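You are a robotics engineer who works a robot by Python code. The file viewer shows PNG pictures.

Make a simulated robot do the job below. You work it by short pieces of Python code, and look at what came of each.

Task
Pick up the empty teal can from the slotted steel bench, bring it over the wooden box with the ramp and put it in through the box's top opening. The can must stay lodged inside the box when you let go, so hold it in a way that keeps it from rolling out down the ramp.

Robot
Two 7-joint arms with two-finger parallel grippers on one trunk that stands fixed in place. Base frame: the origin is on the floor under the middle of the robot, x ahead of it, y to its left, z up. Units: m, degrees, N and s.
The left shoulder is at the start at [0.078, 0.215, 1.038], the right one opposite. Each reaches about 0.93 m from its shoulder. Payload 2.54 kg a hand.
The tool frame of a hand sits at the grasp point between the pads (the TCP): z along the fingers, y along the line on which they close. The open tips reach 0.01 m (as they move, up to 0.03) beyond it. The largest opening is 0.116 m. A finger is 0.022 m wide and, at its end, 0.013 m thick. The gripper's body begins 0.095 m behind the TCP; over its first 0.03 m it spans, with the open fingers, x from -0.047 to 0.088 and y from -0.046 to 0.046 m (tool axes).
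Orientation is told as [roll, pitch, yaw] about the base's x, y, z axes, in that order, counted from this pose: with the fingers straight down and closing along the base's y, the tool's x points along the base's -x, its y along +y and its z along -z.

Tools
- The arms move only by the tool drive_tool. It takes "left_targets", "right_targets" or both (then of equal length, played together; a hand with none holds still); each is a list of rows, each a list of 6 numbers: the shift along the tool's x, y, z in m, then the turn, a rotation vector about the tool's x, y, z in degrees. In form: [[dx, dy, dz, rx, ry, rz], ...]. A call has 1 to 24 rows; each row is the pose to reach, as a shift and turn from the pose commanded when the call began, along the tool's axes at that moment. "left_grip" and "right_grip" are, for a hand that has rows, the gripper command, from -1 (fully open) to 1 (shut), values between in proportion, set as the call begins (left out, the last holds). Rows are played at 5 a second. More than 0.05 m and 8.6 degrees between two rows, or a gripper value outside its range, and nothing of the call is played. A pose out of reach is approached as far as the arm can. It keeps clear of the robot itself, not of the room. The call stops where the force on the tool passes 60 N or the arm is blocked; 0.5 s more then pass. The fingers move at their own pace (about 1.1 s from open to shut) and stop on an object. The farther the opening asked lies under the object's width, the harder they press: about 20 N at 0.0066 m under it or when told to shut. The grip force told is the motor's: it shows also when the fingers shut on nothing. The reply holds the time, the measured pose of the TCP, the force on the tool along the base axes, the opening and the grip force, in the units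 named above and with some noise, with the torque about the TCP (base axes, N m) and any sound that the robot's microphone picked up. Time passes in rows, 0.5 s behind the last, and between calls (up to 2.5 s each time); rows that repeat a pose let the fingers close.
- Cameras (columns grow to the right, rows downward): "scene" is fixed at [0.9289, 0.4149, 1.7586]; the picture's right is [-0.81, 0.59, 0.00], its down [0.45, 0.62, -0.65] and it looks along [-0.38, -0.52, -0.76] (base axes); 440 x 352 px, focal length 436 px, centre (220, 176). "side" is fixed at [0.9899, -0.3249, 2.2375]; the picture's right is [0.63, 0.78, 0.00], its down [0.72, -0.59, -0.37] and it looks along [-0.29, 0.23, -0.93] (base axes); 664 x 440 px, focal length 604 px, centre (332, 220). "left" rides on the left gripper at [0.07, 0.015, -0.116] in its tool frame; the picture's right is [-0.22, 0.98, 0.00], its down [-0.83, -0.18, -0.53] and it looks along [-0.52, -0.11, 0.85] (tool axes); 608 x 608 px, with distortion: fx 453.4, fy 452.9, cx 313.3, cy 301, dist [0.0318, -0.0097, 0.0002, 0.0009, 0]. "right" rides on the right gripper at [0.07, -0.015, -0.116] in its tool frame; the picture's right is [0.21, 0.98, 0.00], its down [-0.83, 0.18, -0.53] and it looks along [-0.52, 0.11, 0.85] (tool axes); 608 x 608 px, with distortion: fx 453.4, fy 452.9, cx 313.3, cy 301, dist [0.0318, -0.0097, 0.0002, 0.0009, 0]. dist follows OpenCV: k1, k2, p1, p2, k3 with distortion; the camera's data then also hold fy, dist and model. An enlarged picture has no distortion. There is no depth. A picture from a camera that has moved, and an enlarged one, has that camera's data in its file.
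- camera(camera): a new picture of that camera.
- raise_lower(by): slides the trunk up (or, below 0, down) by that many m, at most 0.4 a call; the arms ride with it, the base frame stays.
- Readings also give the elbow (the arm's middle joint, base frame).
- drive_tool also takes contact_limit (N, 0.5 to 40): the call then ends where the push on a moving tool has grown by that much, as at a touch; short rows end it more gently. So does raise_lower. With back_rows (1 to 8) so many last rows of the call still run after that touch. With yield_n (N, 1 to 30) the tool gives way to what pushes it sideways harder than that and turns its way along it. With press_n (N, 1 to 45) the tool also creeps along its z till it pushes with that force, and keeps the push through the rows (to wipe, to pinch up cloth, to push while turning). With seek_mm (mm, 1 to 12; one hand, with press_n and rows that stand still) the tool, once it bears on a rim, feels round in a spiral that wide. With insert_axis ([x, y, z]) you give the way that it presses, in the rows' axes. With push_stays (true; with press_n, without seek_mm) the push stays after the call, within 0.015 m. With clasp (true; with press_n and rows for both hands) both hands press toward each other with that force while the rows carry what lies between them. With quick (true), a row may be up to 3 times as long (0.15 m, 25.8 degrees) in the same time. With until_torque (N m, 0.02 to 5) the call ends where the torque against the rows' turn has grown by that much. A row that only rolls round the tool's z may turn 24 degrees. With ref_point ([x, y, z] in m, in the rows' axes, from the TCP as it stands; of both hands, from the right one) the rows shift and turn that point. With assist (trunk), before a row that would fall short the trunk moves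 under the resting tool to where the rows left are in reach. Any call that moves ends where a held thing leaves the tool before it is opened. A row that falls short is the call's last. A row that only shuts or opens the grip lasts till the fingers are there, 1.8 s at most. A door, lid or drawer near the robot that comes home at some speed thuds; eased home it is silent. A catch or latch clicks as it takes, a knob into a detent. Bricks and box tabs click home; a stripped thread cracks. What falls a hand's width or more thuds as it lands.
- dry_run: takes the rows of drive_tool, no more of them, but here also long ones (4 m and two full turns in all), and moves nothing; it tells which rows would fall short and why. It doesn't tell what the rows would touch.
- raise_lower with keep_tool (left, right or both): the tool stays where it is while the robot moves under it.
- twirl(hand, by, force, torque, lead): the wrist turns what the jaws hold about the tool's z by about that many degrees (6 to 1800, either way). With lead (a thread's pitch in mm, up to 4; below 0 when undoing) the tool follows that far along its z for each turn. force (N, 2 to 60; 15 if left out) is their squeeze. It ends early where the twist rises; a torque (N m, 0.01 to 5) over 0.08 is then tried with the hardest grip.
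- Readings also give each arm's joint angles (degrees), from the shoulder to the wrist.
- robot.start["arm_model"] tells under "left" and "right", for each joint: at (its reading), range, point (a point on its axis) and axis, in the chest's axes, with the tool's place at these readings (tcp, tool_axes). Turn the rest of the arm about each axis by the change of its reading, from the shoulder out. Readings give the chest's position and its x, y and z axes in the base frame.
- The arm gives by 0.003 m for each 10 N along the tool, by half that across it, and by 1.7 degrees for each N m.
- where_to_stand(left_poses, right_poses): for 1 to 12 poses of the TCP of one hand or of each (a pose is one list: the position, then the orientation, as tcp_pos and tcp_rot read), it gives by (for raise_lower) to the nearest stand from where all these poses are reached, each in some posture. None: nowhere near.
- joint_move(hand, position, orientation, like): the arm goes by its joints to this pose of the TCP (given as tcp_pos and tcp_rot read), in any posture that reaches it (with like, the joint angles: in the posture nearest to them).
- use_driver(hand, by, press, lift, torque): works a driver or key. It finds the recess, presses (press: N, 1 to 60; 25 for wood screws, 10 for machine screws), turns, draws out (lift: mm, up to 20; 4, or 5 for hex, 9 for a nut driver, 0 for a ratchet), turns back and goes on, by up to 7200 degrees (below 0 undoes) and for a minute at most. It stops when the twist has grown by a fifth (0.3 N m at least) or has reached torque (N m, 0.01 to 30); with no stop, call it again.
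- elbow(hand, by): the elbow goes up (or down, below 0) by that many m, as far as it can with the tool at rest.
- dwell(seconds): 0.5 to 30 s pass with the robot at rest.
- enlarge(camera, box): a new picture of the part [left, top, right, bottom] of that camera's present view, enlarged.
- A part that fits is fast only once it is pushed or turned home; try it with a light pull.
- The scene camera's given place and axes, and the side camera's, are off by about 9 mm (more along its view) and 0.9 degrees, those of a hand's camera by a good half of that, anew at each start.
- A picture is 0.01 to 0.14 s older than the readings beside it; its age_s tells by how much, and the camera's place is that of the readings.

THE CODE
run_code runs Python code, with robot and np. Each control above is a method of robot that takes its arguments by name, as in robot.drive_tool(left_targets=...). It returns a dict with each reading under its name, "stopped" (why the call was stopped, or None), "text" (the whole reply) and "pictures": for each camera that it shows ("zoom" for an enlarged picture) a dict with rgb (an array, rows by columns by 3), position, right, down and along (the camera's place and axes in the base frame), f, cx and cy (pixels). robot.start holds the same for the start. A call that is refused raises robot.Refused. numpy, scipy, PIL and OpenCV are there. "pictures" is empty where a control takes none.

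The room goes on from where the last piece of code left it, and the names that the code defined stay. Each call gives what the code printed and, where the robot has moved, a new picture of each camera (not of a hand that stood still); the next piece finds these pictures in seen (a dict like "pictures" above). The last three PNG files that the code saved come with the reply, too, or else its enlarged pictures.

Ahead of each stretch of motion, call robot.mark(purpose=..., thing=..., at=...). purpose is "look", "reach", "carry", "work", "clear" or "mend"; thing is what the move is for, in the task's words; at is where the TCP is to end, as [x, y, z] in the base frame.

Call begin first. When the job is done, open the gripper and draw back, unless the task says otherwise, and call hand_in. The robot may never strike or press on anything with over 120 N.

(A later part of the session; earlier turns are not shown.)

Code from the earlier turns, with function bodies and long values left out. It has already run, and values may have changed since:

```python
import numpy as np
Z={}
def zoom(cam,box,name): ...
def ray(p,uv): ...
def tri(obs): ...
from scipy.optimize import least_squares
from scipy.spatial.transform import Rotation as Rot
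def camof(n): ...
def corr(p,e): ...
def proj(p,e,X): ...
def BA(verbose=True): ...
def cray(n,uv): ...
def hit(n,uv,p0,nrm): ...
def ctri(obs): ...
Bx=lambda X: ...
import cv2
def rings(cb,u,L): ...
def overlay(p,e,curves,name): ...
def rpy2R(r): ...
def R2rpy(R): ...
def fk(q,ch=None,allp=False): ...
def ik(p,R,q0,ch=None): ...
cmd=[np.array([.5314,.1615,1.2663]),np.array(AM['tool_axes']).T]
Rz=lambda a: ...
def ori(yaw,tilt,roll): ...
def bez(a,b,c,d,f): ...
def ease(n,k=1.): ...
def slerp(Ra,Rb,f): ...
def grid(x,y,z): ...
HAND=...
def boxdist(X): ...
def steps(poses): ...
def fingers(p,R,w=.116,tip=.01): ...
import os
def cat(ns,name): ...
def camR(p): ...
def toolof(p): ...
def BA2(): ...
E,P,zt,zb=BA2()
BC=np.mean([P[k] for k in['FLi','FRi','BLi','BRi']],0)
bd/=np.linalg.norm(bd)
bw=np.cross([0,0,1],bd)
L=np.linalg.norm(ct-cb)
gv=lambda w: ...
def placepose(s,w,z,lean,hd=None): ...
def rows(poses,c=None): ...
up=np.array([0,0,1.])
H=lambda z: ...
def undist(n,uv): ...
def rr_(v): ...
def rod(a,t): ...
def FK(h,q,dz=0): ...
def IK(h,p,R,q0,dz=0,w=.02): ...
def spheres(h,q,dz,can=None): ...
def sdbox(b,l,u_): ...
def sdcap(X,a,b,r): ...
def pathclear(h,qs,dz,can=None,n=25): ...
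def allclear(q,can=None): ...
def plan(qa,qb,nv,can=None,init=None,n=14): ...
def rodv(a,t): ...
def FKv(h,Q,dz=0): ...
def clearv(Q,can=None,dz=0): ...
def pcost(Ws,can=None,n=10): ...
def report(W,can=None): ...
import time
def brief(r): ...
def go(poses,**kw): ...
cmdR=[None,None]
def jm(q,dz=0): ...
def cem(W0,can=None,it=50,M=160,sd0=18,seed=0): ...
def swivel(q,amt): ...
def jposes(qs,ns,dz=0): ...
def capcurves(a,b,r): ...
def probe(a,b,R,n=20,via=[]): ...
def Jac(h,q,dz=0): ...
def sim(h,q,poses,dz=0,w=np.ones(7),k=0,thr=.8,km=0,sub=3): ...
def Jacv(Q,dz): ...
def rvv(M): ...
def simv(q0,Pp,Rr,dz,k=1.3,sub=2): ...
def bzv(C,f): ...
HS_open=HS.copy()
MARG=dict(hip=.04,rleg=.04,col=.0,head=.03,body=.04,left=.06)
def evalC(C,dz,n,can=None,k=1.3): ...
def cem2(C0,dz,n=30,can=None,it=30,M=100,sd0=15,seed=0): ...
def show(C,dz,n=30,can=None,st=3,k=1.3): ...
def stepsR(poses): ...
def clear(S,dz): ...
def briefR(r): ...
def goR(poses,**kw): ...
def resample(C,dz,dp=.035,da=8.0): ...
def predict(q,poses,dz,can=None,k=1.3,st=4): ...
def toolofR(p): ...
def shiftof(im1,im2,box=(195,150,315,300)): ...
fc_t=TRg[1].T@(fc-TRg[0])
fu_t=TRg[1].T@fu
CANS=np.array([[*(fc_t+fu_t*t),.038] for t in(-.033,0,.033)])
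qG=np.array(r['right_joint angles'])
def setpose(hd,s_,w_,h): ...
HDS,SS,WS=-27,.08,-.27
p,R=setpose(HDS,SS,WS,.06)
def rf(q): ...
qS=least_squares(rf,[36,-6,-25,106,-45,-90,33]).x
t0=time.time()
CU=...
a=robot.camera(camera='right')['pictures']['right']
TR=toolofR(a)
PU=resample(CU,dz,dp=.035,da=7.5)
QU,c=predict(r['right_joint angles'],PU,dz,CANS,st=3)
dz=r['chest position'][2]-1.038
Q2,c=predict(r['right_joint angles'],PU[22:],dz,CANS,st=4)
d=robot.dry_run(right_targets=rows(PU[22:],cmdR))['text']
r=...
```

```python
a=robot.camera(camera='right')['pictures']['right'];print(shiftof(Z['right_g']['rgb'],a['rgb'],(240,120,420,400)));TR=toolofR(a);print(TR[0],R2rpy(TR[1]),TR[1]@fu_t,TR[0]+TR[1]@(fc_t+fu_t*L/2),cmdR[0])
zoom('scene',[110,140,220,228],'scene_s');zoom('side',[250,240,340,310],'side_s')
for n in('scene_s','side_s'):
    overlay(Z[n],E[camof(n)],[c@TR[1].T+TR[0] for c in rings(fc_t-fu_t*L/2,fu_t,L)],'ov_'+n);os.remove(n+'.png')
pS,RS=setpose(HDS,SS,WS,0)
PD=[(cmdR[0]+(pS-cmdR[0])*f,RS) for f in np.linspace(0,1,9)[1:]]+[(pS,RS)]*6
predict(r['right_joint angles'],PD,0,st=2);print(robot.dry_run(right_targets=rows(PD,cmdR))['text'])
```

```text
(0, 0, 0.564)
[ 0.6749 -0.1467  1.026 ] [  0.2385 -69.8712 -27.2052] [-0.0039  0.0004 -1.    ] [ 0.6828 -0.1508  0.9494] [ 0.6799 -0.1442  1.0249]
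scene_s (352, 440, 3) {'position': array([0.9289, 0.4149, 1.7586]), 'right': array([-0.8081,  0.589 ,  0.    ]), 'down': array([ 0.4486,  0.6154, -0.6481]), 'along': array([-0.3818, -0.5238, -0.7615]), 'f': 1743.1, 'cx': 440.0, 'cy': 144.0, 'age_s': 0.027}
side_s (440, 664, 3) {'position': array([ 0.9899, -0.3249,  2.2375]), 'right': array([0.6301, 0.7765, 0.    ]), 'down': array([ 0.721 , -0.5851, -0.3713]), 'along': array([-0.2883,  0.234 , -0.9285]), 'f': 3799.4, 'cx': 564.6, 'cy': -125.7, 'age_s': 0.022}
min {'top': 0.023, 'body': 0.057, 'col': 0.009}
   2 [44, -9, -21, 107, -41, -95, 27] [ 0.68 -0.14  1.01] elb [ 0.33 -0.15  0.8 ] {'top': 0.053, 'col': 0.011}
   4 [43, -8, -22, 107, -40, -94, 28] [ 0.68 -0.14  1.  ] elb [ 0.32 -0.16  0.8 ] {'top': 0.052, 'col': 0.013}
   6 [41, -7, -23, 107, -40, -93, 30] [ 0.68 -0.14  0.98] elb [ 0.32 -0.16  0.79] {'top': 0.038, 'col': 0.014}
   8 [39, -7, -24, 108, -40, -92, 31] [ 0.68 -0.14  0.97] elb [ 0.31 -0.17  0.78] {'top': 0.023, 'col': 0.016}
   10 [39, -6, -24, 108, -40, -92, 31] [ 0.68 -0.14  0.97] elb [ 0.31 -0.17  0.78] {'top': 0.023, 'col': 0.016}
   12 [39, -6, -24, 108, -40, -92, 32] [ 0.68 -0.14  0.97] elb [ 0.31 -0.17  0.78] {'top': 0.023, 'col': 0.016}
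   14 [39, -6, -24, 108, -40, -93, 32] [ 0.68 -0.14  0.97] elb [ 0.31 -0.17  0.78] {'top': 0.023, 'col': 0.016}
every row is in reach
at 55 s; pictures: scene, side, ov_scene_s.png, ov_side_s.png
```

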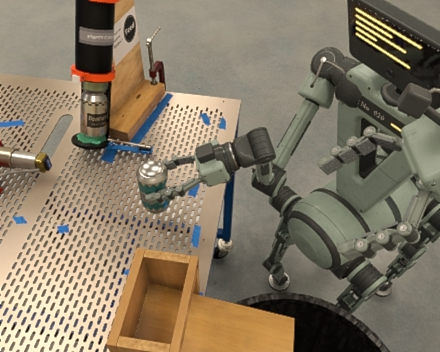

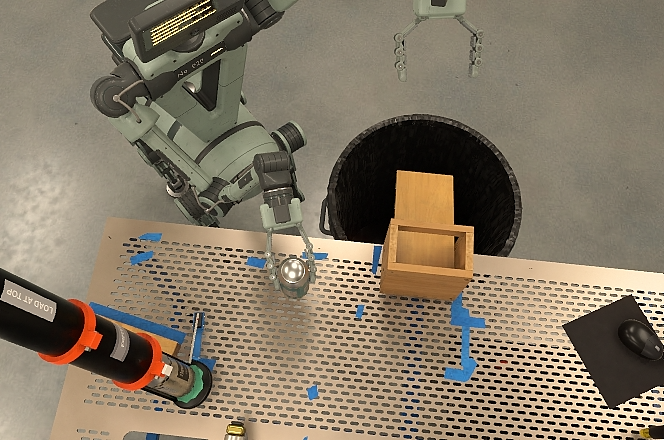

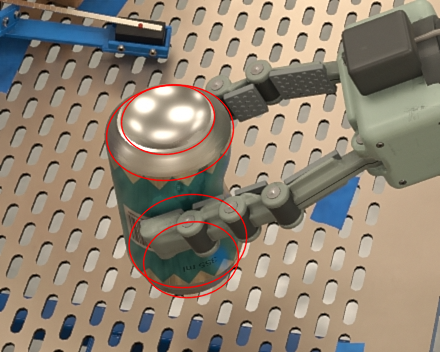

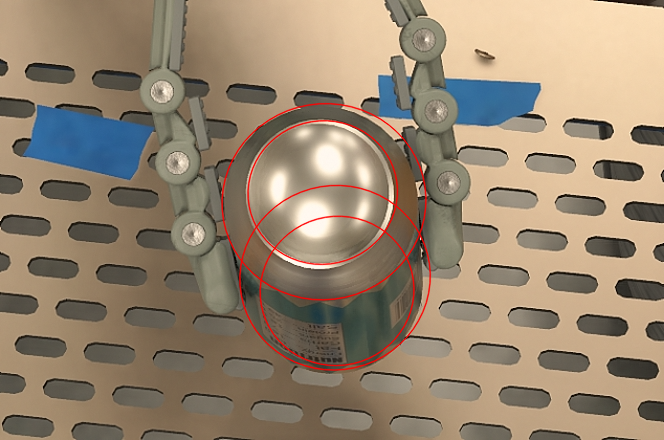

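```python
cmdR[:]=[(TR[0]+np.array(r['right_tcp_pos']))/2,TR[1]]
p0=cmdR[0].copy()
r=goR([(p0-[0,0,.052*f],cmdR[1]) for f in ease(5)])
if r['stopped'] is None and np.linalg.norm(r['right_contact_force'])<2.5:
    p0=cmdR[0].copy();r=goR([(p0-[0,0,.0015*i],cmdR[1]) for i in range(1,11)],contact_limit=2.5)
```

```text
stopped None
  time 56.7
  right_tcp_pos [0.6764, -0.1468, 0.9739]
  right_tcp_rot [0.2, -70.2, -27.0]
  right_contact_force [0.0, 0.2, -0.7]
  right_width 0.0613
  right_gripper_force 16.8
  right_joint angles [38.3, -9.3, -21.4, 108.5, -42.2, -91.1, 28.0]
  right_elbow [0.3046, -0.1527, 0.7814]
  chest position [0.0485, -0.0002, 1.0382]
  > right joints allow a turn about the tool's z of: [60.0, -300.0]
  stopped stopped in row 8 (right hand): the force on the tool changed by as much as was asked; the commanded pose now lies on the row's line, as far along as the tool got
  time 58.7
  right_tcp_pos [0.678, -0.1467, 0.9664]
  right_tcp_rot [0.3, -69.9, -27.2]
  right_contact_force [0.4, -0.1, -0.1]
  right_width 0.0613
  right_gripper_force 16.9
  right_joint angles [37.4, -9.2, -21.6, 108.4, -42.4, -90.3, 28.7]
  right_elbow [0.3021, -0.1514, 0.7748]
  chest position [0.0484, -0.0002, 1.0381]
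  stopped in row 8 (right hand) the force on the tool changed by as much as was asked; the commanded pose now lies on the row's line, as far along as the tool got
  > right joints allow a turn about the tool's z of: [60.0, -300.0]
  > stopped in row 8 (right hand): the force on the tool changed by as much as was asked; the commanded pose now lies on the row's line, as far along as the tool got
at 59 s; pictures: scene, right, side
```

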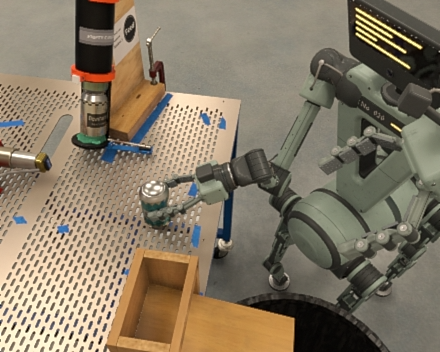

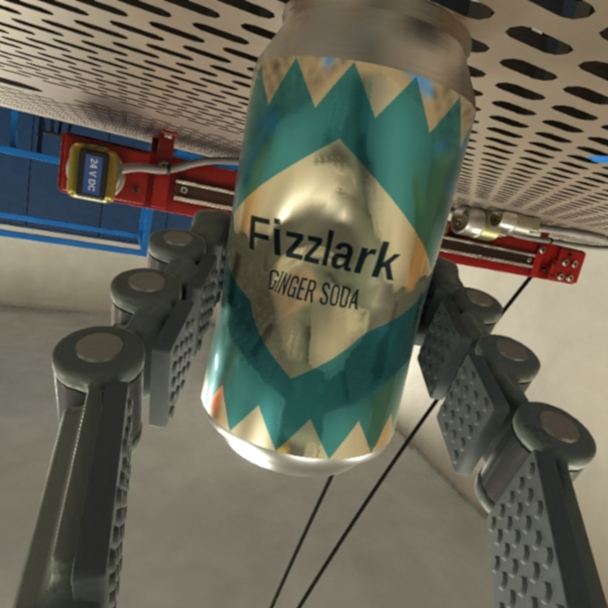

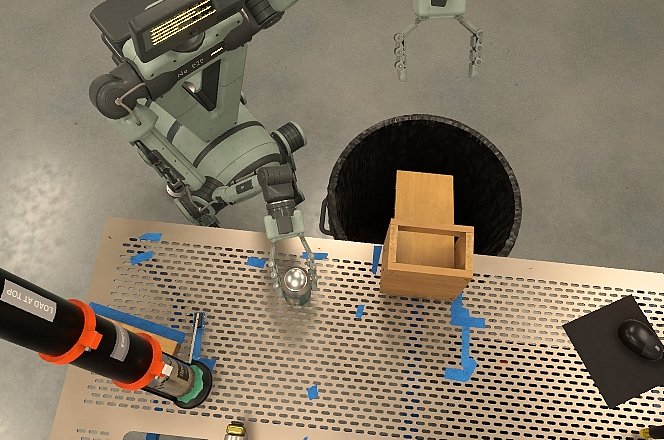

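```python
pR2=np.array([.46,-.30,1.20])
robot.mark(purpose='clear',thing='empty teal can',at=pR2.tolist())
r=goR([tuple(cmdR)],right_grip=gv(.10))
a=robot.camera(camera='right')['pictures']['right'];TR=toolofR(a);SC=TR[0]+TR[1]@fc_t;print(SC)
zoom('scene',[110,150,220,238],'scene_s');zoom('side',[250,250,340,320],'side_s')
for n in('scene_s','side_s'):
    overlay(Z[n],E[camof(n)],rings(np.r_[SC[:2],zt+L],-up,L),'ov_'+n);os.remove(n+'.png')
HS=HS_open.copy()
TL=44;OFF=.014;GS=.024;HL=-24
def leftgrasp():
    R=ori(HL,TL,0);return np.r_[SC[:2],zt+L-GS]-OFF*R[:,2],R
pg,Rg=leftgrasp();pre=pg-.075*Rg[:,2]
cmd[:]=[np.array(r['left_tcp_pos']),rpy2R(r['left_tcp_rot'])]
dr=np.array([3,6]+[8.2]*19+[7,5,2.5]);hs=np.cumsum(dr)/dr.sum()
PL=[(bez(cmd[0],cmd[0]+[0,-.06,0],pre-.13*Rg[:,2],pre,f),ori(-35+(HL+35)*h,47+(TL-47)*h,-180*(1-h))) for f,h in zip(ease(24)**1.25,hs)]
p0,R0r=cmdR;RR2=ori(-38,132,0);fr=ease(18)
PR=[(bez(p0,p0-.13*R0r[:,2],pR2+[.08,.14,-.05],pR2,f),slerp(R0r,RR2,max(0,(f-.08)/.92))) for f in fr]+[(pR2,RR2)]*6
print(steps(PL),stepsR(PR));QR_,c=predict(r['right_joint angles'],PR,0,st=3)
QL_=sim('left',r['left_joint angles'],PL,k=1.3);print(np.round(QL_[3::4]))
def gap(A,B):return (np.linalg.norm(A[:,None,:3]-B[None,:,:3],axis=2)-A[:,None,3]-B[None,:,3]).min()
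print('arms',np.round([gap(spheres('left',a_,0),spheres('right',b_,0)) for a_,b_ in zip(QL_,QR_)],2))
FT=np.array([[0,s*.057,z] for s in(-1,1) for z in(.012,-.01,-.04)])
print('finger-can',np.round([sdcap(FT@R.T+p,np.r_[SC[:2],zt],np.r_[SC[:2],zt+.11],.033+.008).min() for p,R in PR[:10]],3))
print('left-box',min(boxdist(HAND@R.T+p) for p,R in PL))
print(robot.dry_run(left_targets=rows(PL),right_targets=rows(PR,cmdR))['text'])
```

```text
stopped None
  time 59.6
  right_tcp_pos [0.6769, -0.1446, 0.9659]
  right_tcp_rot [0.3, -69.9, -27.2]
  right_contact_force [0.0, 0.1, 0.3]
  right_mean force [0.24, 0.1, 0.13]
  right_width 0.1002
  right_gripper_force 0.0
  right_joint angles [37.3, -9.2, -21.7, 108.5, -42.5, -90.4, 28.7]
  right_elbow [0.2986, -0.1554, 0.7769]
  chest position [0.0485, -0.0002, 1.0381]
  > right joints allow a turn about the tool's z of: [60.0, -300.0]
[ 0.6853 -0.1503  0.9505]
scene_s (352, 440, 3) {'position': array([0.9289, 0.4149, 1.7586]), 'right': array([-0.8081,  0.589 ,  0.    ]), 'down': array([ 0.4486,  0.6154, -0.6481]), 'along': array([-0.3818, -0.5238, -0.7615]), 'f': 1743.1, 'cx': 440.0, 'cy': 104.0, 'age_s': 0.026}
side_s (440, 664, 3) {'position': array([ 0.9899, -0.3249,  2.2375]), 'right': array([0.6301, 0.7765, 0.    ]), 'down': array([ 0.721 , -0.5851, -0.3713]), 'along': array([-0.2883,  0.234 , -0.9285]), 'f': 3799.4, 'cx': 564.6, 'cy': -188.6, 'age_s': 0.021}
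(np.float64(0.03998339022965259), np.float64(7.897207474167534)) (np.float64(0.033), np.float64(5.68))
min {'top': -0.025, 'leg': -0.055, 'dev': 0.073, 'body': 0.037, 'col': 0.012}
   3 [38, -9, -25, 112, -43, -95, 29] [ 0.66 -0.14  0.98] elb [ 0.3  -0.15  0.78] {'top': 0.04, 'body': 0.054, 'col': 0.012}
   6 [35, -6, -33, 119, -53, -95, 30] [ 0.61 -0.13  1.02] elb [ 0.29 -0.17  0.77] {'body': 0.039, 'col': 0.015}
   9 [36, 0, -38, 128, -62, -91, 28] [ 0.56 -0.15  1.08] elb [ 0.29 -0.2   0.76] {'body': 0.043, 'col': 0.026}
   12 [36, 11, -36, 137, -64, -83, 28] [ 0.51 -0.21  1.15] elb [ 0.29 -0.27  0.77] {'top': 0.026, 'leg': 0.025, 'col': 0.047}
   15 [32, 25, -26, 143, -60, -73, 34] [ 0.48 -0.27  1.19] elb [ 0.26 -0.36  0.78] {'top': -0.012, 'leg': -0.049}
   18 [28, 32, -20, 144, -59, -69, 39] [ 0.46 -0.3   1.2 ] elb [ 0.24 -0.4   0.78] {'top': -0.025, 'leg': -0.05}
   21 [28, 32, -20, 144, -59, -69, 40] [ 0.46 -0.3   1.2 ] elb [ 0.24 -0.4   0.78] {'top': -0.025, 'leg': -0.05}
   24 [28, 32, -20, 144, -59, -69, 40] [ 0.46 -0.3   1.2 ] elb [ 0.24 -0.4   0.78] {'top': -0.025, 'leg': -0.05}
[[ 151.   38. -115.   60.  132.  -79.  146.]
 [ 149.   38. -110.   68.  126.  -77.  123.]
 [ 147.   35. -107.   85.  118.  -68.  110.]
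 [ 142.   24. -108.   95.  107.  -58.  101.]
 [ 135.   12. -111.   93.   97.  -53.   81.]
 [ 132.    9. -112.   89.   94.  -52.   61.]]
arms [0.32 0.31 0.3  0.3  0.3  0.3  0.29 0.28 0.26 0.24 0.23 0.22 0.21 0.18
 0.15 0.13 0.11 0.1  0.08 0.08 0.08 0.08 0.08 0.08]
finger-can [0.016 0.016 0.019 0.024 0.03  0.038 0.05  0.066 0.086 0.108]
left-box 0.12023264050737661
right hand would fall short: row 17, 18, 19, 20, 21, 22, 23, 24 (row 17: joint 4 at its end (1 is at the shoulder); short by 0.015 m and 2.0 degrees; the last pose is in reach with the trunk moved by -0.05 m; with assist the robot looks for a place from which the rows are in reach)
at 60 s; pictures: scene, right, side, ov_scene_s.png, ov_side_s.png
```

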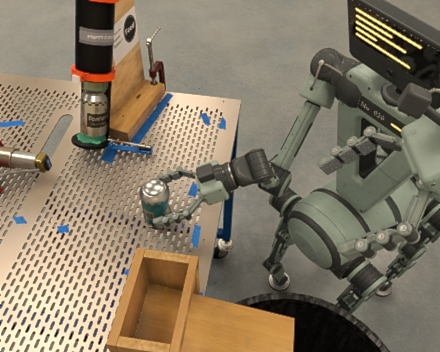

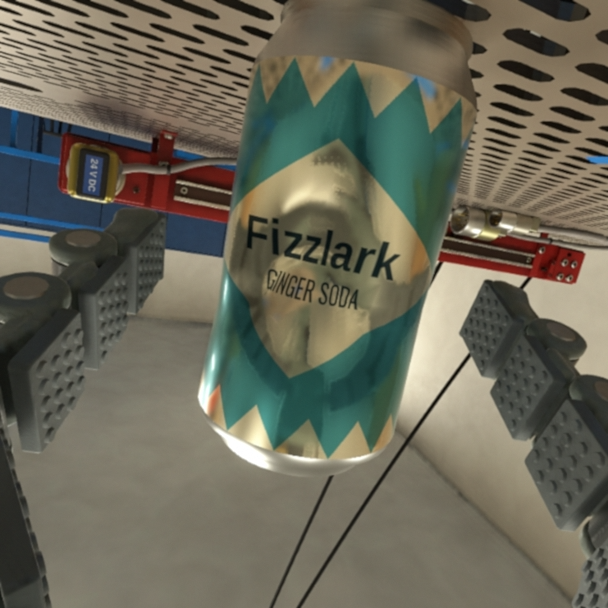

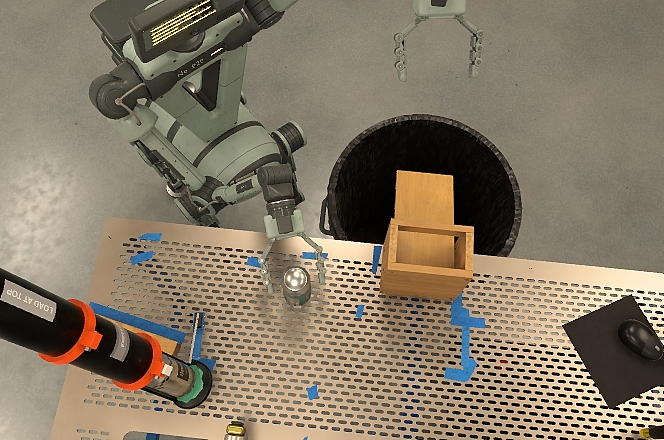

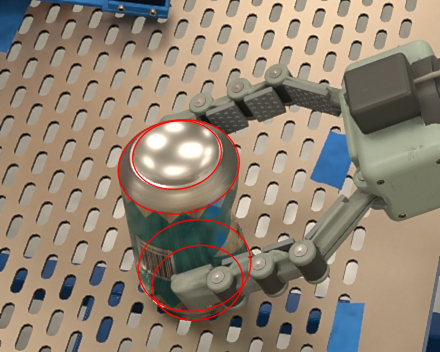

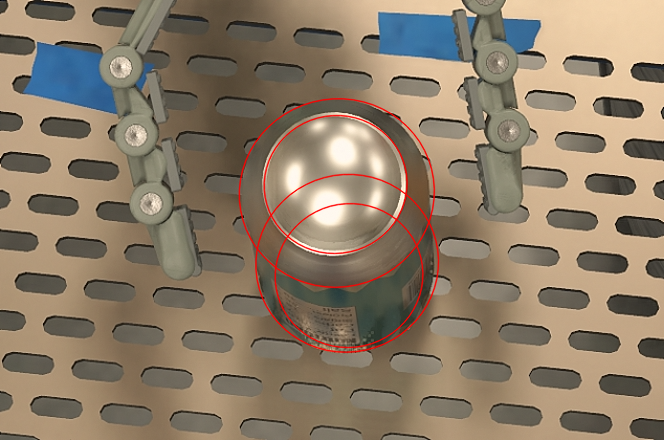

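```python
_clear4=clear
def clear(S,dz):
    o=_clear4(S,dz);o['can']=sdcap(S[:,:3],np.r_[SC[:2],zt],np.r_[SC[:2],zt+.105],.033)-S[:,3];return o
MARG['can']=.012;MARG['top']=.05
q0=np.array(r['right_joint angles']);qLg=sim('left',QL_[-1],[(pre+(pg-pre)*f,Rg) for f in ease(4)],k=1.3)[-1]
for qP in([14,6,-30,136,-20,-70,15],[8,8,-32,134,-15,-62,10],[18,4,-25,138,-25,-75,20]):
    qP=np.array(qP,float);print(FK('right',qP)[0],{k:round(float(v[0]),3) for k,v in clearv(qP[None])[0].items() if v[0]<.08},gap(spheres('left',qLg,0),spheres('right',qP,0)),gap(spheres('left',QL_[-1],0),spheres('right',qP,0)))
qP=np.array([8,9,-34,135,-12,-60,10.])
qb=IK('right',p0-.09*R0r[:,2],R0r,q0)[0]
CP=cem2([q0,qb,[28,0,-30,135,-25,-80,20],qP],0,n=16,sd0=5,it=30)
PR=resample(CP,0,dp=.025,da=6.5);off=cmdR[0]-FK('right',q0)[0];PR=[(p+off,R) for p,R in PR];print(len(PR),off)
PR=(PR+[PR[-1]]*24)[:24];QR_,c=predict(q0,PR,0,st=1)
print('arms',np.round([gap(spheres('left',a_,0),spheres('right',b_,0)) for a_,b_ in zip(QL_,QR_)],2))
print('finger-can',np.round([sdcap(FT@R.T+p,np.r_[SC[:2],zt],np.r_[SC[:2],zt+.11],.033+.008).min() for p,R in PR[:10]],3))
print(stepsR(PR),robot.dry_run(left_targets=rows(PL),right_targets=rows(PR,cmdR))['text'])
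```

```text
[ 0.5679 -0.0651  0.9309] {'top': 0.034, 'body': 0.024, 'hip': 0.065, 'col': 0.038, 'can': 0.059} 0.04749996710192866 0.06677751564820983
[ 0.5546 -0.0266  0.8787] {'top': -0.014, 'body': 0.032, 'hip': 0.069, 'col': 0.041, 'can': 0.076} 0.09107065189168483 0.11479863290658626
[ 0.5742 -0.1238  0.9785] {'top': 0.024, 'body': 0.019, 'hip': 0.068, 'col': 0.035, 'can': 0.072} 0.019517203680289884 0.03377051423742348
17 [ 0.0017 -0.0009  0.0006]
min {'top': -0.01, 'leg': 0.065, 'body': 0.035, 'hip': 0.075, 'col': 0.01, 'can': 0.014}
   1 [38, -9, -23, 111, -41, -93, 26] [ 0.67 -0.13  0.98] elb [ 0.31 -0.15  0.78] {'top': 0.039, 'col': 0.011, 'can': 0.014}
   2 [39, -9, -25, 114, -39, -95, 23] [ 0.65 -0.12  0.99] elb [ 0.31 -0.15  0.78] {'col': 0.01, 'can': 0.014}
   3 [40, -9, -26, 116, -36, -97, 20] [ 0.64 -0.1   1.01] elb [ 0.31 -0.15  0.79] {'col': 0.01, 'can': 0.018}
   4 [41, -9, -27, 119, -34, -97, 17] [ 0.63 -0.09  1.03] elb [ 0.32 -0.15  0.79] {'col': 0.011, 'can': 0.029}
   5 [42, -9, -27, 122, -31, -97, 14] [ 0.62 -0.08  1.05] elb [ 0.32 -0.15  0.79] {'col': 0.012, 'can': 0.044}
   6 [43, -7, -28, 124, -27, -94, 12] [ 0.62 -0.07  1.07] elb [ 0.32 -0.16  0.8 ] {'top': 0.054, 'col': 0.014}
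   7 [42, -6, -28, 127, -23, -91, 10] [ 0.61 -0.06  1.08] elb [ 0.32 -0.17  0.79] {'top': 0.049, 'col': 0.017}
   8 [39, -3, -28, 130, -19, -85, 9] [ 0.6  -0.06  1.08] elb [ 0.31 -0.19  0.78] {'top': 0.051, 'col': 0.022}
   9 [35, 1, -29, 132, -16, -79, 9] [ 0.6  -0.05  1.06] elb [ 0.29 -0.21  0.76] {'body': 0.043, 'col': 0.028}
   10 [31, 3, -30, 133, -15, -75, 9] [ 0.59 -0.04  1.04] elb [ 0.27 -0.22  0.75] {'body': 0.037, 'col': 0.032}
   11 [27, 4, -31, 133, -14, -72, 10] [ 0.59 -0.03  1.02] elb [ 0.25 -0.23  0.74] {'top': 0.054, 'body': 0.035, 'col': 0.035, 'can': 0.055}
   12 [24, 6, -32, 134, -14, -69, 10] [ 0.58 -0.03  0.99] elb [ 0.24 -0.24  0.73] {'top': 0.044, 'body': 0.036, 'col': 0.038, 'can': 0.055}
   13 [21, 7, -32, 134, -13, -67, 11] [ 0.58 -0.02  0.97] elb [ 0.22 -0.25  0.72] {'top': 0.04, 'body': 0.037, 'col': 0.04}
   14 [18, 8, -33, 134, -13, -65, 12] [ 0.57 -0.02  0.95] elb [ 0.2  -0.25  0.71] {'top': 0.044, 'body': 0.041, 'col': 0.042}
   15 [15, 9, -34, 135, -13, -64, 12] [ 0.56 -0.01  0.93] elb [ 0.19 -0.26  0.71] {'top': 0.035, 'body': 0.044, 'col': 0.044}
   16 [13, 11, -35, 135, -12, -62, 13] [ 0.55 -0.01  0.91] elb [ 0.17 -0.27  0.7 ] {'top': 0.013, 'body': 0.049, 'col': 0.046}
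   17 [10, 12, -35, 135, -12, -61, 13] [ 0.54 -0.    0.88] elb [ 0.15 -0.27  0.7 ] {'top': -0.01, 'body': 0.053, 'col': 0.048}
   18 [10, 12, -35, 135, -12, -61, 13] [ 0.54 -0.    0.88] elb [ 0.15 -0.27  0.7 ] {'top': -0.01, 'body': 0.053, 'col': 0.048}
   19 [10, 12, -35, 135, -12, -61, 13] [ 0.54 -0.    0.88] elb [ 0.15 -0.27  0.7 ] {'top': -0.01, 'body': 0.053, 'col': 0.048}
   20 [10, 12, -35, 135, -12, -61, 13] [ 0.54 -0.    0.88] elb [ 0.15 -0.27  0.7 ] {'top': -0.01, 'body': 0.053, 'col': 0.048}
   21 [10, 12, -35, 135, -12, -61, 13] [ 0.54 -0.    0.88] elb [ 0.15 -0.27  0.7 ] {'top': -0.01, 'body': 0.053, 'col': 0.048}
   22 [10, 12, -35, 135, -12, -61, 13] [ 0.54 -0.    0.88] elb [ 0.15 -0.27  0.7 ] {'top': -0.01, 'body': 0.053, 'col': 0.048}
   23 [10, 12, -35, 135, -12, -61, 13] [ 0.54 -0.    0.88] elb [ 0.15 -0.27  0.7 ] {'top': -0.01, 'body': 0.053, 'col': 0.048}
   24 [10, 12, -35, 135, -12, -61, 13] [ 0.54 -0.    0.88] elb [ 0.15 -0.27  0.7 ] {'top': -0.01, 'body': 0.053, 'col': 0.048}
arms [0.31 0.3  0.29 0.28 0.27 0.26 0.24 0.23 0.22 0.22 0.21 0.2  0.2  0.18
 0.18 0.17 0.18 0.16 0.15 0.14 0.13 0.12 0.12 0.12]
finger-can [0.009 0.007 0.01  0.021 0.038 0.058 0.073 0.08  0.072 0.064]
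(np.float64(0.024), np.float64(6.25)) every row is in reach
at 60 s; pictures: scene, side
```

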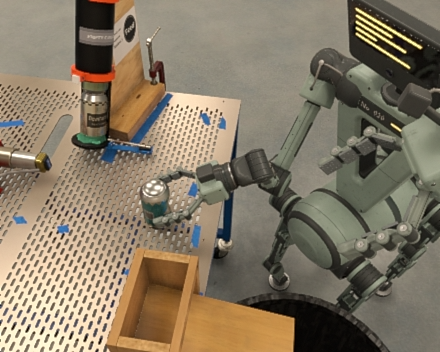

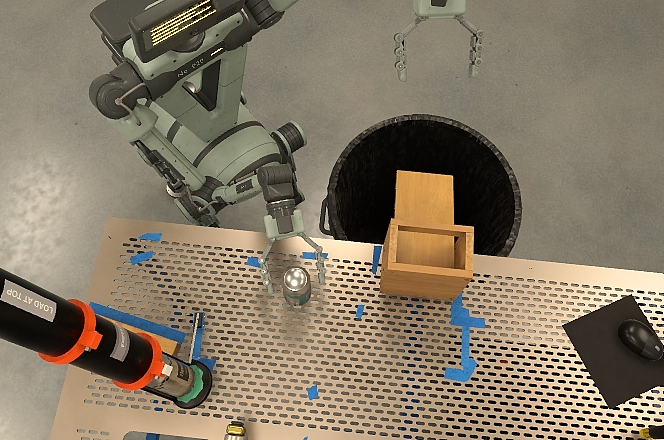

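```python
qP=np.array([10,11,-44,133,-8,-60,-5.]);pP,RP,_=FK('right',qP);print(pP,R2rpy(RP))
fr=ease(18,.8)
def sm(x):x=min(max(x,0),1);return x*x*(3-2*x)
PR=[(bez(p0,p0-.17*R0r[:,2],pP+[.05,-.02,.16],pP,f),slerp(R0r,RP,sm((f-.06)/.94))) for f in fr]+[(pP,RP)]*6
QR_,c=predict(q0,PR,0,st=2)
ga=np.array([gap(spheres('left',a_,0),spheres('right',b_,0)) for a_,b_ in zip(QL_,QR_)]);print('arms',np.round(ga,2),gap(spheres('left',qLg,0),spheres('right',QR_[-1],0)))
fcn=np.array([sdcap(FT@R.T+p,np.r_[SC[:2],zt],np.r_[SC[:2],zt+.11],.033+.008).min() for p,R in PR]);print('finger-can',np.round(fcn[:10],3))
d=robot.dry_run(left_targets=rows(PL),right_targets=rows(PR,cmdR))['text'];print(stepsR(PR),d)
if 'fall short' not in d and min(c[k].min() for k in('leg','box','ramp','bin'))>.04 and c['top'][0]>.02 and c['top'][3:].min()>.035 and fcn.min()>.012 and ga.min()>.07 and stepsR(PR)[1]<8.6:
    robot.mark(purpose='reach',thing='empty teal can',at=pg.tolist())
    r=robot.drive_tool(left_targets=rows(PL),right_targets=rows(PR,cmdR));brief(r)
    cmd[:]=[PL[-1][0].copy(),PL[-1][1].copy()];cmdR[:]=[pP.copy(),RP.copy()]
```

```text
[0.5005 0.0716 0.8491] [-59.6984 -60.1573  94.8039]
min {'top': 0.028, 'leg': 0.053, 'body': 0.01, 'col': 0.007, 'can': 0.02}
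   2 [38, -9, -24, 111, -43, -95, 29] [ 0.66 -0.14  0.97] elb [ 0.3  -0.15  0.78] {'top': 0.036, 'body': 0.052, 'col': 0.011, 'can': 0.024}
   4 [37, -10, -29, 116, -45, -99, 27] [ 0.63 -0.11  0.99] elb [ 0.3  -0.14  0.78] {'body': 0.05, 'col': 0.008, 'can': 0.042}
   6 [35, -11, -34, 122, -44, -101, 22] [ 0.59 -0.08  1.  ] elb [ 0.29 -0.14  0.77] {'body': 0.041, 'col': 0.007}
   8 [32, -9, -38, 129, -38, -98, 16] [ 0.56 -0.04  1.  ] elb [ 0.27 -0.15  0.75] {'body': 0.026, 'col': 0.01}
   10 [28, -4, -41, 134, -26, -91, 9] [0.55 0.   0.98] elb [ 0.25 -0.18  0.74] {'body': 0.01, 'col': 0.019}
   12 [25, 3, -42, 136, -13, -82, 4] [0.53 0.03 0.95] elb [ 0.24 -0.22  0.73] {'body': 0.021, 'col': 0.032}
   14 [21, 10, -44, 135, -6, -72, 1] [0.52 0.06 0.91] elb [ 0.22 -0.26  0.72] {'body': 0.048, 'col': 0.044}
   16 [17, 13, -46, 134, -6, -65, 0] [0.51 0.07 0.87] elb [ 0.19 -0.28  0.71] {'col': 0.05}
   18 [14, 15, -47, 133, -9, -61, 1] [0.5  0.07 0.85] elb [ 0.17 -0.29  0.71] {'col': 0.052}
   20 [14, 15, -47, 133, -9, -61, 1] [0.5  0.07 0.85] elb [ 0.17 -0.29  0.71] {'col': 0.052}
   22 [14, 15, -47, 133, -9, -61, 1] [0.5  0.07 0.85] elb [ 0.17 -0.29  0.71] {'col': 0.052}
   24 [14, 15, -47, 133, -9, -61, 1] [0.5  0.07 0.85] elb [ 0.17 -0.29  0.71] {'col': 0.052}
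arms [0.31 0.31 0.3  0.29 0.29 0.28 0.26 0.26 0.25 0.24 0.23 0.22 0.21 0.2
 0.19 0.18 0.18 0.18 0.18 0.18 0.18 0.17 0.17 0.16] 0.13469785541842727
finger-can [0.016 0.019 0.025 0.036 0.048 0.061 0.073 0.085 0.099 0.113]
(np.float64(0.025), np.float64(8.74)) every row is in reach
at 60 s; pictures: scene, side
```

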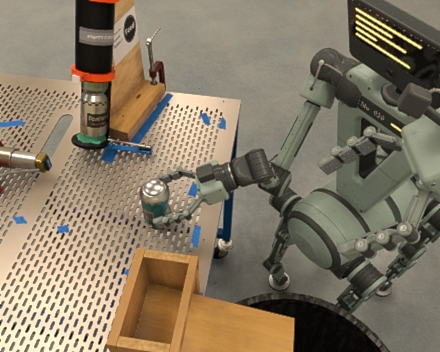

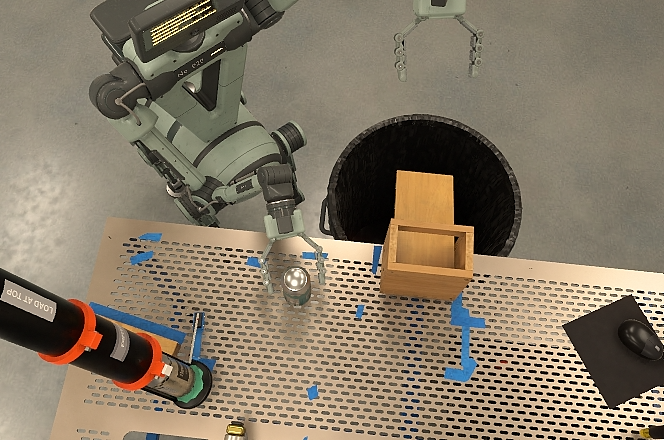

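```python
pP=pP+[0,0,.03];fr=ease(20,.8)
PR=[(bez(p0,p0-.17*R0r[:,2],pP+[.05,-.02,.15],pP,f),slerp(R0r,RP,sm((f-.06)/.94))) for f in fr]+[(pP,RP)]*4
QR_,c=predict(q0,PR,0,st=4)
ga=np.array([gap(spheres('left',a_,0),spheres('right',b_,0)) for a_,b_ in zip(QL_,QR_)]);print('arms',ga.min(),gap(spheres('left',qLg,0),spheres('right',QR_[-1],0)))
fcn=np.array([sdcap(FT@R.T+p,np.r_[SC[:2],zt],np.r_[SC[:2],zt+.11],.033+.008).min() for p,R in PR])
d=robot.dry_run(left_targets=rows(PL),right_targets=rows(PR,cmdR))['text'];print(stepsR(PR),d,fcn.min())
if 'fall short' not in d and min(c[k].min() for k in('leg','box','ramp','bin'))>.04 and c['top'][0]>.02 and c['top'][3:].min()>.035 and fcn.min()>.012 and ga.min()>.07 and stepsR(PR)[1]<8.6:
    robot.mark(purpose='reach',thing='empty teal can',at=pg.tolist())
    r=robot.drive_tool(left_targets=rows(PL),right_targets=rows(PR,cmdR));brief(r)
    cmd[:]=[PL[-1][0].copy(),PL[-1][1].copy()];cmdR[:]=[pP.copy(),RP.copy()]
    Z['left_c']=robot.camera(camera='left')['pictures']['left'];TLc=toolof(Z['left_c']);print(TLc[0],cmd[0],R2rpy(TLc[1]))
    overlay(Z['left_c'],E['left'],rings(np.r_[SC[:2],zt+L],-up,L),'ov_left_c')
```

```text
min {'top': 0.027, 'leg': 0.06, 'body': 0.013, 'col': 0.006, 'can': 0.02}
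   4 [38, -10, -28, 115, -45, -99, 27] [ 0.63 -0.12  0.99] elb [ 0.3  -0.14  0.78] {'body': 0.052, 'col': 0.009, 'can': 0.038}
   8 [34, -11, -36, 126, -41, -101, 18] [ 0.57 -0.05  1.  ] elb [ 0.28 -0.14  0.76] {'body': 0.037, 'col': 0.007}
   12 [29, -3, -40, 135, -20, -91, 5] [0.54 0.02 0.99] elb [ 0.26 -0.18  0.74] {'body': 0.013, 'col': 0.02}
   16 [23, 7, -42, 136, -4, -76, -2] [0.52 0.06 0.93] elb [ 0.23 -0.25  0.72] {'body': 0.037, 'col': 0.039}
   20 [16, 11, -46, 135, -6, -66, -2] [0.5  0.07 0.88] elb [ 0.19 -0.27  0.71] {'body': 0.054, 'col': 0.047}
   24 [16, 11, -46, 135, -6, -66, -2] [0.5  0.07 0.88] elb [ 0.19 -0.27  0.71] {'body': 0.054, 'col': 0.047}
arms 0.12769725743422738 0.11154731952407555
(np.float64(0.022), np.float64(7.88)) every row is in reach 0.01611317295238418
  stopped None
  time 64.9
  left_tcp_pos [0.6272, -0.1241, 1.0518]
  left_tcp_rot [0.1, -44.1, -24.1]
  left_contact_force [-0.8, 0.1, 0.5]
  left_width 0.1159
  left_gripper_force 0.0
  left_joint angles [133.3, 8.5, -113.1, 89.7, 95.5, -51.0, 60.9]
  left_elbow [0.3378, 0.25, 1.2726]
  right_tcp_pos [0.5002, 0.0711, 0.8765]
  right_tcp_rot [-60.1, -60.1, 95.2]
  right_contact_force [-0.4, 0.7, 0.3]
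  right_width 0.1002
  right_gripper_force 0.1
  right_joint angles [16.4, 12.4, -46.1, 135.2, -6.6, -65.9, -1.1]
  right_elbow [0.1902, -0.2754, 0.7088]
  trunk travel left (down, up) [-0.275, 0.014]
  > left joints allow a turn about the tool's z of: [230.0, -110.0]
  > right joints allow a turn about the tool's z of: [40.0, -300.0]
[ 0.6281 -0.1235  1.0516] [ 0.6289 -0.1251  1.0507] [ -0.0655 -44.1019 -23.9884]
at 65 s; pictures: scene, right, left, side, ov_left_c.png
```

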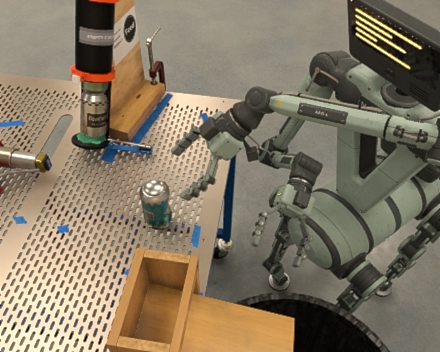

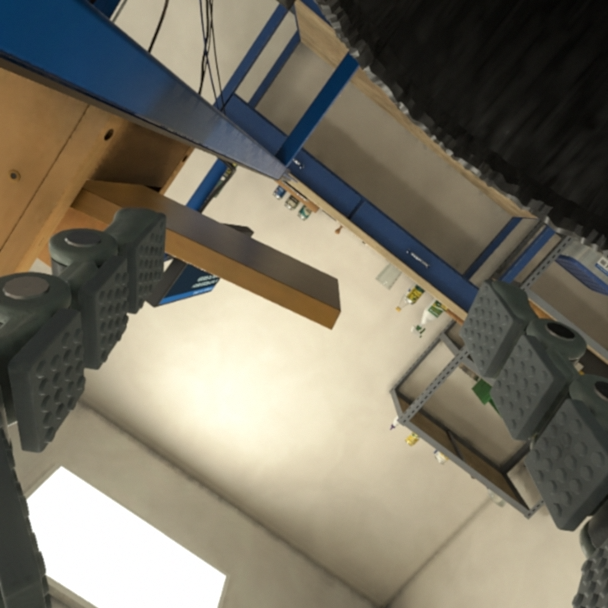

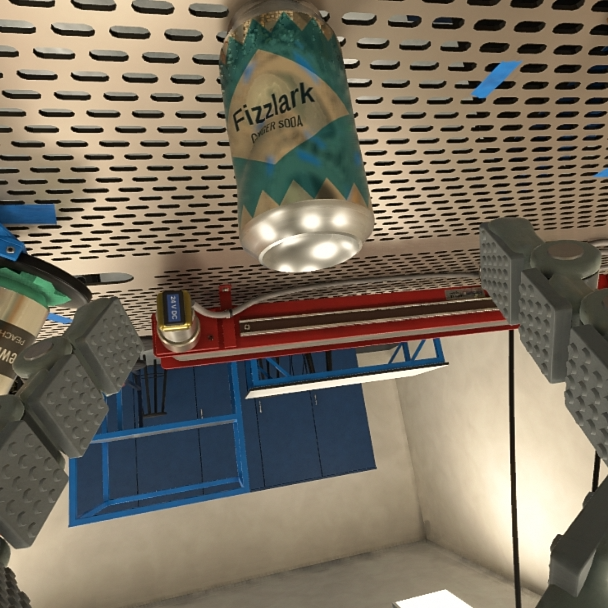

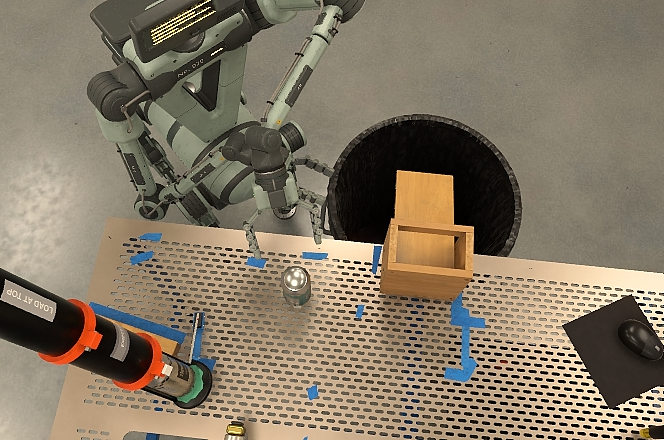

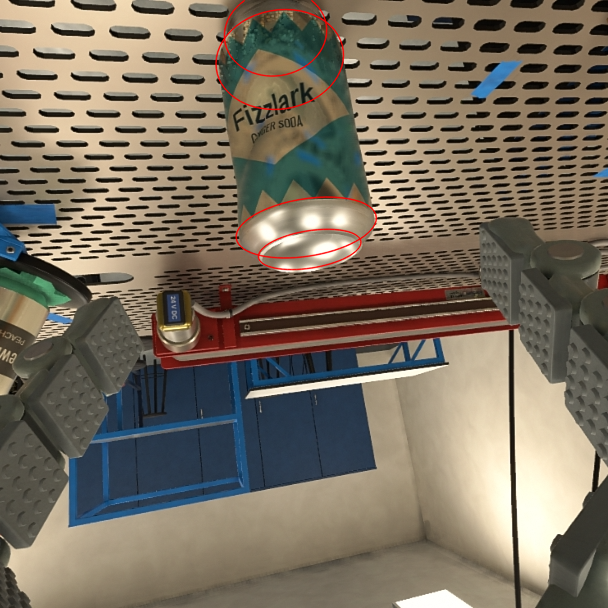

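```python
HL=-18;pg,Rg=leftgrasp();pg=pg+[0,0,.0005]
cmd[0]=(TLc[0]+np.array(r['left_tcp_pos']))/2
poses=[(cmd[0]+(pg-cmd[0])*f,slerp(cmd[1],Rg,f)) for f in ease(7)]
print(steps(poses),pg)
robot.mark(purpose='reach',thing='empty teal can',at=pg.tolist())
r=go(poses,left_grip=gv(.095))
if r['stopped'] is None and np.linalg.norm(np.array(r['left_tcp_pos'])-pg)<.004:
    r=go([(pg,Rg)],left_grip=1)
zoom('side',[250,250,340,320],'side_s');zoom('scene',[110,150,220,238],'scene_s')
for n in('scene_s','side_s'):
    overlay(Z[n],E[camof(n)],rings(np.r_[SC[:2],zt+L],-up,L),'ov_'+n);os.remove(n+'.png')
```

```text
(np.float64(0.016293842414500763), np.float64(1.2769679300291519)) [ 0.6761 -0.1473  0.9973]
  stopped None
  time 66.7
  left_tcp_pos [0.6748, -0.1485, 0.9969]
  left_tcp_rot [-0.3, -44.0, -17.9]
  left_contact_force [1.0, -0.5, 0.8]
  left_width 0.095
  left_gripper_force 0.1
  left_joint angles [126.7, -0.2, -117.6, 79.6, 91.3, -49.4, 67.0]
  left_elbow [0.3612, 0.1973, 1.2428]
  right_tcp_pos [0.5004, 0.0711, 0.8764]
  right_tcp_rot [-60.1, -60.1, 95.2]
  right_contact_force [-0.1, -0.2, 0.0]
  right_width 0.1002
  right_gripper_force 0.0
  right_joint angles [16.2, 12.5, -46.2, 135.1, -6.7, -65.7, -1.0]
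  right_elbow [0.1888, -0.2748, 0.7121]
  trunk travel left (down, up) [-0.275, 0.014]
  > left joints allow a turn about the tool's z of: [230.0, -110.0]
  stopped None
  time 67.9
  left_tcp_pos [0.6746, -0.1484, 0.9974]
  left_tcp_rot [-0.3, -44.1, -17.9]
  left_contact_force [-0.2, 0.4, -0.8]
  left_mean force [0.17, 0.08, 0.2]
  left_width 0.0614
  left_gripper_force 18.9
  left_joint angles [126.7, -0.1, -117.5, 79.6, 91.3, -49.4, 67.0]
  left_elbow [0.3612, 0.1973, 1.2428]
  right_tcp_pos [0.5003, 0.0711, 0.8764]
  right_tcp_rot [-60.1, -60.1, 95.2]
  right_contact_force [0.3, -0.9, 0.9]
  right_mean force [0.01, -0.17, 0.08]
  right_width 0.1002
  right_gripper_force 0.0
  right_joint angles [16.2, 12.5, -46.1, 135.1, -6.7, -65.7, -1.0]
  right_elbow [0.1888, -0.2772, 0.7111]
  trunk travel left (down, up) [-0.275, 0.014]
  > left joints allow a turn about the tool's z of: [230.0, -110.0]
side_s (440, 664, 3) {'position': array([ 0.9899, -0.3249,  2.2375]), 'right': array([0.6301, 0.7765, 0.    ]), 'down': array([ 0.721 , -0.5851, -0.3713]), 'along': array([-0.2883,  0.234 , -0.9285]), 'f': 3799.4, 'cx': 564.6, 'cy': -188.6, 'age_s': 0.028}
scene_s (352, 440, 3) {'position': array([0.9289, 0.4149, 1.7586]), 'right': array([-0.8081,  0.589 ,  0.    ]), 'down': array([ 0.4486,  0.6154, -0.6481]), 'along': array([-0.3818, -0.5238, -0.7615]), 'f': 1743.1, 'cx': 440.0, 'cy': 104.0, 'age_s': 0.034}
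at 68 s; pictures: scene, left, side, ov_scene_s.png, ov_side_s.png
```

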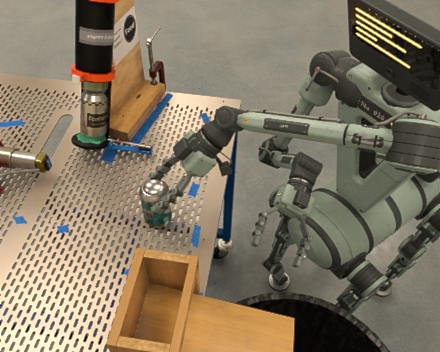

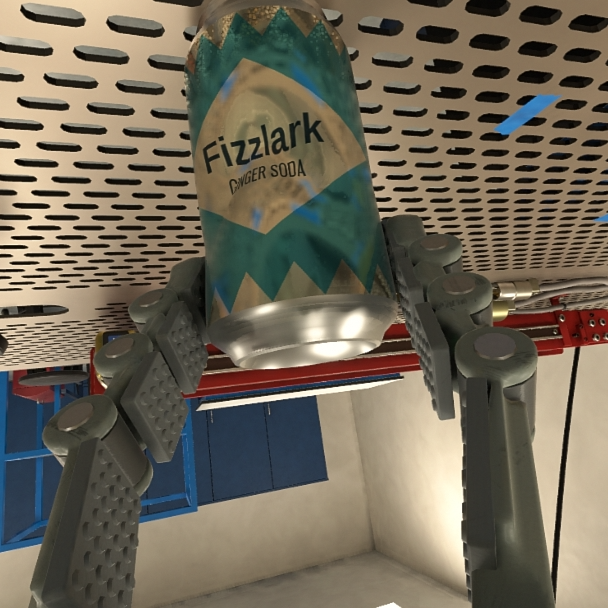

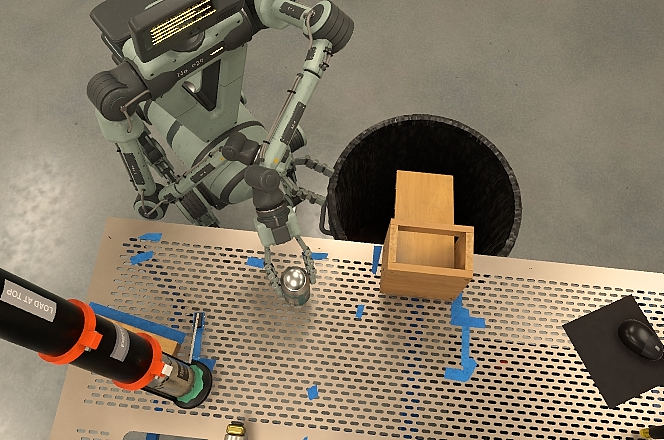

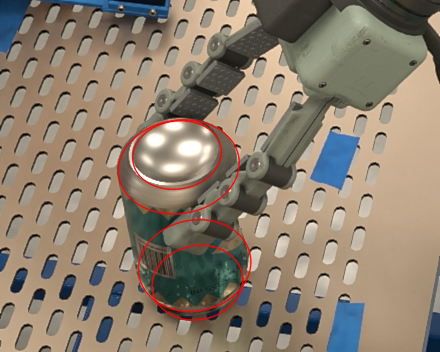

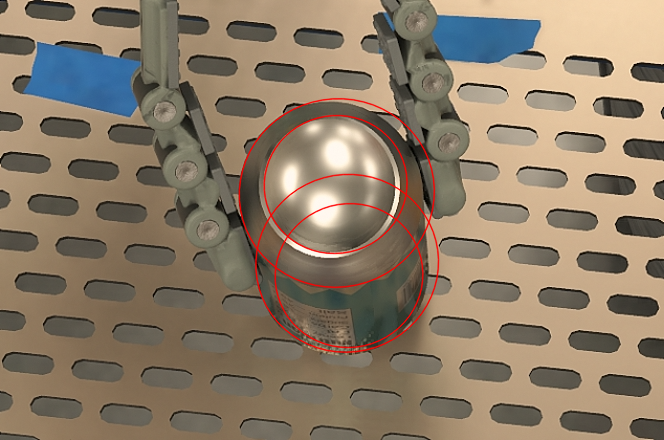

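```python
Z['left_g2']=robot.camera(camera='left')['pictures']['left'];Tg=toolof(Z['left_g2'])
cb_t=Tg[1].T@(np.r_[SC[:2],zt+L]+bd*.0008-Tg[0]);u_t=Tg[1].T@-up;print(cb_t,u_t);cb_t[1]=0;u_t[1]=0;u_t/=np.linalg.norm(u_t)
print('ramp',Bx(hit('scene_box',(146,312),P['BLi'],bd)),Bx(hit('scene_box',(189,154),P['BLi'],bw)),Bx(hit('scene_box',(285,175),P['BLi'],bw)),Bx(P['RampL']))
def placepose(s,w,z,lean,hd):
    t0=np.degrees(np.arctan2(-u_t[0],u_t[2]))
    R=Rot.from_rotvec(-bw*np.radians(lean)).as_matrix()@ori(hd,0,0)@Rot.from_euler('y',-t0,degrees=True).as_matrix().T
    return np.r_[BC[:2],z]+bd*s+bw*w-R@(cb_t+u_t*L),R
pa,Ra=placepose(0,0,zb+.02,3,-30);print(pa,Ra@u_t,Ra[:,2])
CAN=np.vstack(rings(cb_t,u_t,L));cmd[0]=(Tg[0]+np.array(r['left_tcp_pos']))/2
poses=[(bez(cmd[0],cmd[0]+[0,0,.17],pa-bw*.17+[0,0,.035],pa,f),slerp(cmd[1],Ra,sm(f))) for f in ease(20,.85)]
desc=[placepose(.006*f,0,zb+.02-.125*f,3+2*f,-30-15*min(1,f*1.5)) for f in(.25,.5,.75,1)]
QL_=sim('left',r['left_joint angles'],poses+desc,k=1.3);print(np.round(QL_[3::4]))
cl=min(boxdist(CAN@R.T+p) for p,R in poses);d=robot.dry_run(left_targets=rows(poses+desc))['text']
SRp=spheres('right',np.array(r['right_joint angles']),0);print(steps(poses),cl,d,min(gap(spheres('left',q,0),SRp) for q in QL_))
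def flow(a,b,box):
    g=[cv2.Laplacian(cv2.GaussianBlur(cv2.cvtColor(x,cv2.COLOR_RGB2GRAY),(0,0),1.2),cv2.CV_32F) for x in(a,b)]
    m=cv2.matchTemplate(g[1],g[0][box[1]:box[3],box[0]:box[2]],cv2.TM_CCOEFF_NORMED);_,s,_,l=cv2.minMaxLoc(m);return l[0]-box[0],l[1]-box[1],round(s,2)
if 'every row' in d and cl>.015 and (Ra@u_t)[2]<-.99 and Ra[0,2]>.5:
    robot.mark(purpose='carry',thing='empty teal can',at=desc[-1][0].tolist())
    r=go(poses[:3]);sh=flow(Z['left_g2']['rgb'],robot.camera(camera='left')['pictures']['left']['rgb'],(205,105,330,200));print(sh)
    if r['stopped'] is None and abs(sh[0])<=2 and abs(sh[1])<=2 and r['left_width']>.0605:
        r=go(poses[3:])
        Z['left_a']=robot.camera(camera='left')['pictures']['left'];print(flow(Z['left_g2']['rgb'],Z['left_a']['rgb'],(205,105,330,200)))
```

```text
[-0.016   0.0002 -0.0017] [0.696 0.006 0.718]
ramp [0.0401 0.0372 0.976 ] [ 0.0416 -0.0709  0.9732] [-0.0236 -0.0709  0.963 ] [-0.2465 -0.0691  0.9184]
[0.8098 0.1081 1.2038] [ 0.037  -0.0371 -0.9986] [ 0.6287 -0.374  -0.6819]
[[ 129.    1. -114.   76.   97.  -54.   59.]
 [ 132.    7. -108.   70.  104.  -60.   44.]
 [ 131.   15. -103.   63.  109.  -63.   24.]
 [ 126.   19. -100.   50.  113.  -66.    4.]
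 [ 122.   16.  -98.   35.  115.  -69.   -8.]
 [ 109.   27.  -94.   51.  118.  -58.  -23.]]
(np.float64(0.027078284873574006), np.float64(1.3116553543635043)) 0.018586976791945542 every row is in reach 0.12797952500629023
  stopped None
  time 69.0
  left_tcp_pos [0.6754, -0.1455, 1.034]
  left_tcp_rot [-0.3, -44.0, -17.8]
  left_contact_force [0.0, -0.8, -0.1]
  left_width 0.0609
  left_gripper_force 18.1
  left_joint angles [128.9, 0.6, -115.4, 77.3, 95.7, -52.1, 62.0]
  left_elbow [0.3554, 0.2012, 1.2503]
  right_tcp_pos [0.5004, 0.071, 0.8765]
  right_tcp_rot [-60.1, -60.1, 95.2]
  right_contact_force [0.0, -1.0, -0.1]
  right_width 0.1002
  right_gripper_force 0.0
  right_joint angles [16.3, 12.4, -46.1, 135.1, -6.6, -65.9, -1.1]
  right_elbow [0.1855, -0.2776, 0.7114]
  trunk travel left (down, up) [-0.275, 0.014]
  > left joints allow a turn about the tool's z of: [230.0, -110.0]
(0, 0, 0.95)
  stopped None
  time 72.8
  left_tcp_pos [0.8101, 0.1074, 1.2009]
  left_tcp_rot [-1.5, -47.2, -28.8]
  left_contact_force [0.4, 0.9, -0.3]
  left_width 0.0609
  left_gripper_force 17.5
  left_joint angles [121.1, 16.4, -96.7, 36.7, 113.5, -68.4, -7.1]
  left_elbow [0.3754, 0.296, 1.2117]
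  right_tcp_pos [0.5003, 0.0712, 0.8765]
  right_tcp_rot [-60.1, -60.1, 95.2]
  right_contact_force [1.0, 0.1, 0.5]
  right_width 0.1002
  right_gripper_force 0.0
  right_joint angles [16.3, 12.4, -46.1, 135.1, -6.6, -65.9, -1.1]
  right_elbow [0.1855, -0.2776, 0.7114]
  trunk travel left (down, up) [-0.275, 0.014]
  > left joints allow a turn about the tool's z of: [160.0, -180.0]
(0, 0, 0.91)
at 73 s; pictures: scene, left, side
```

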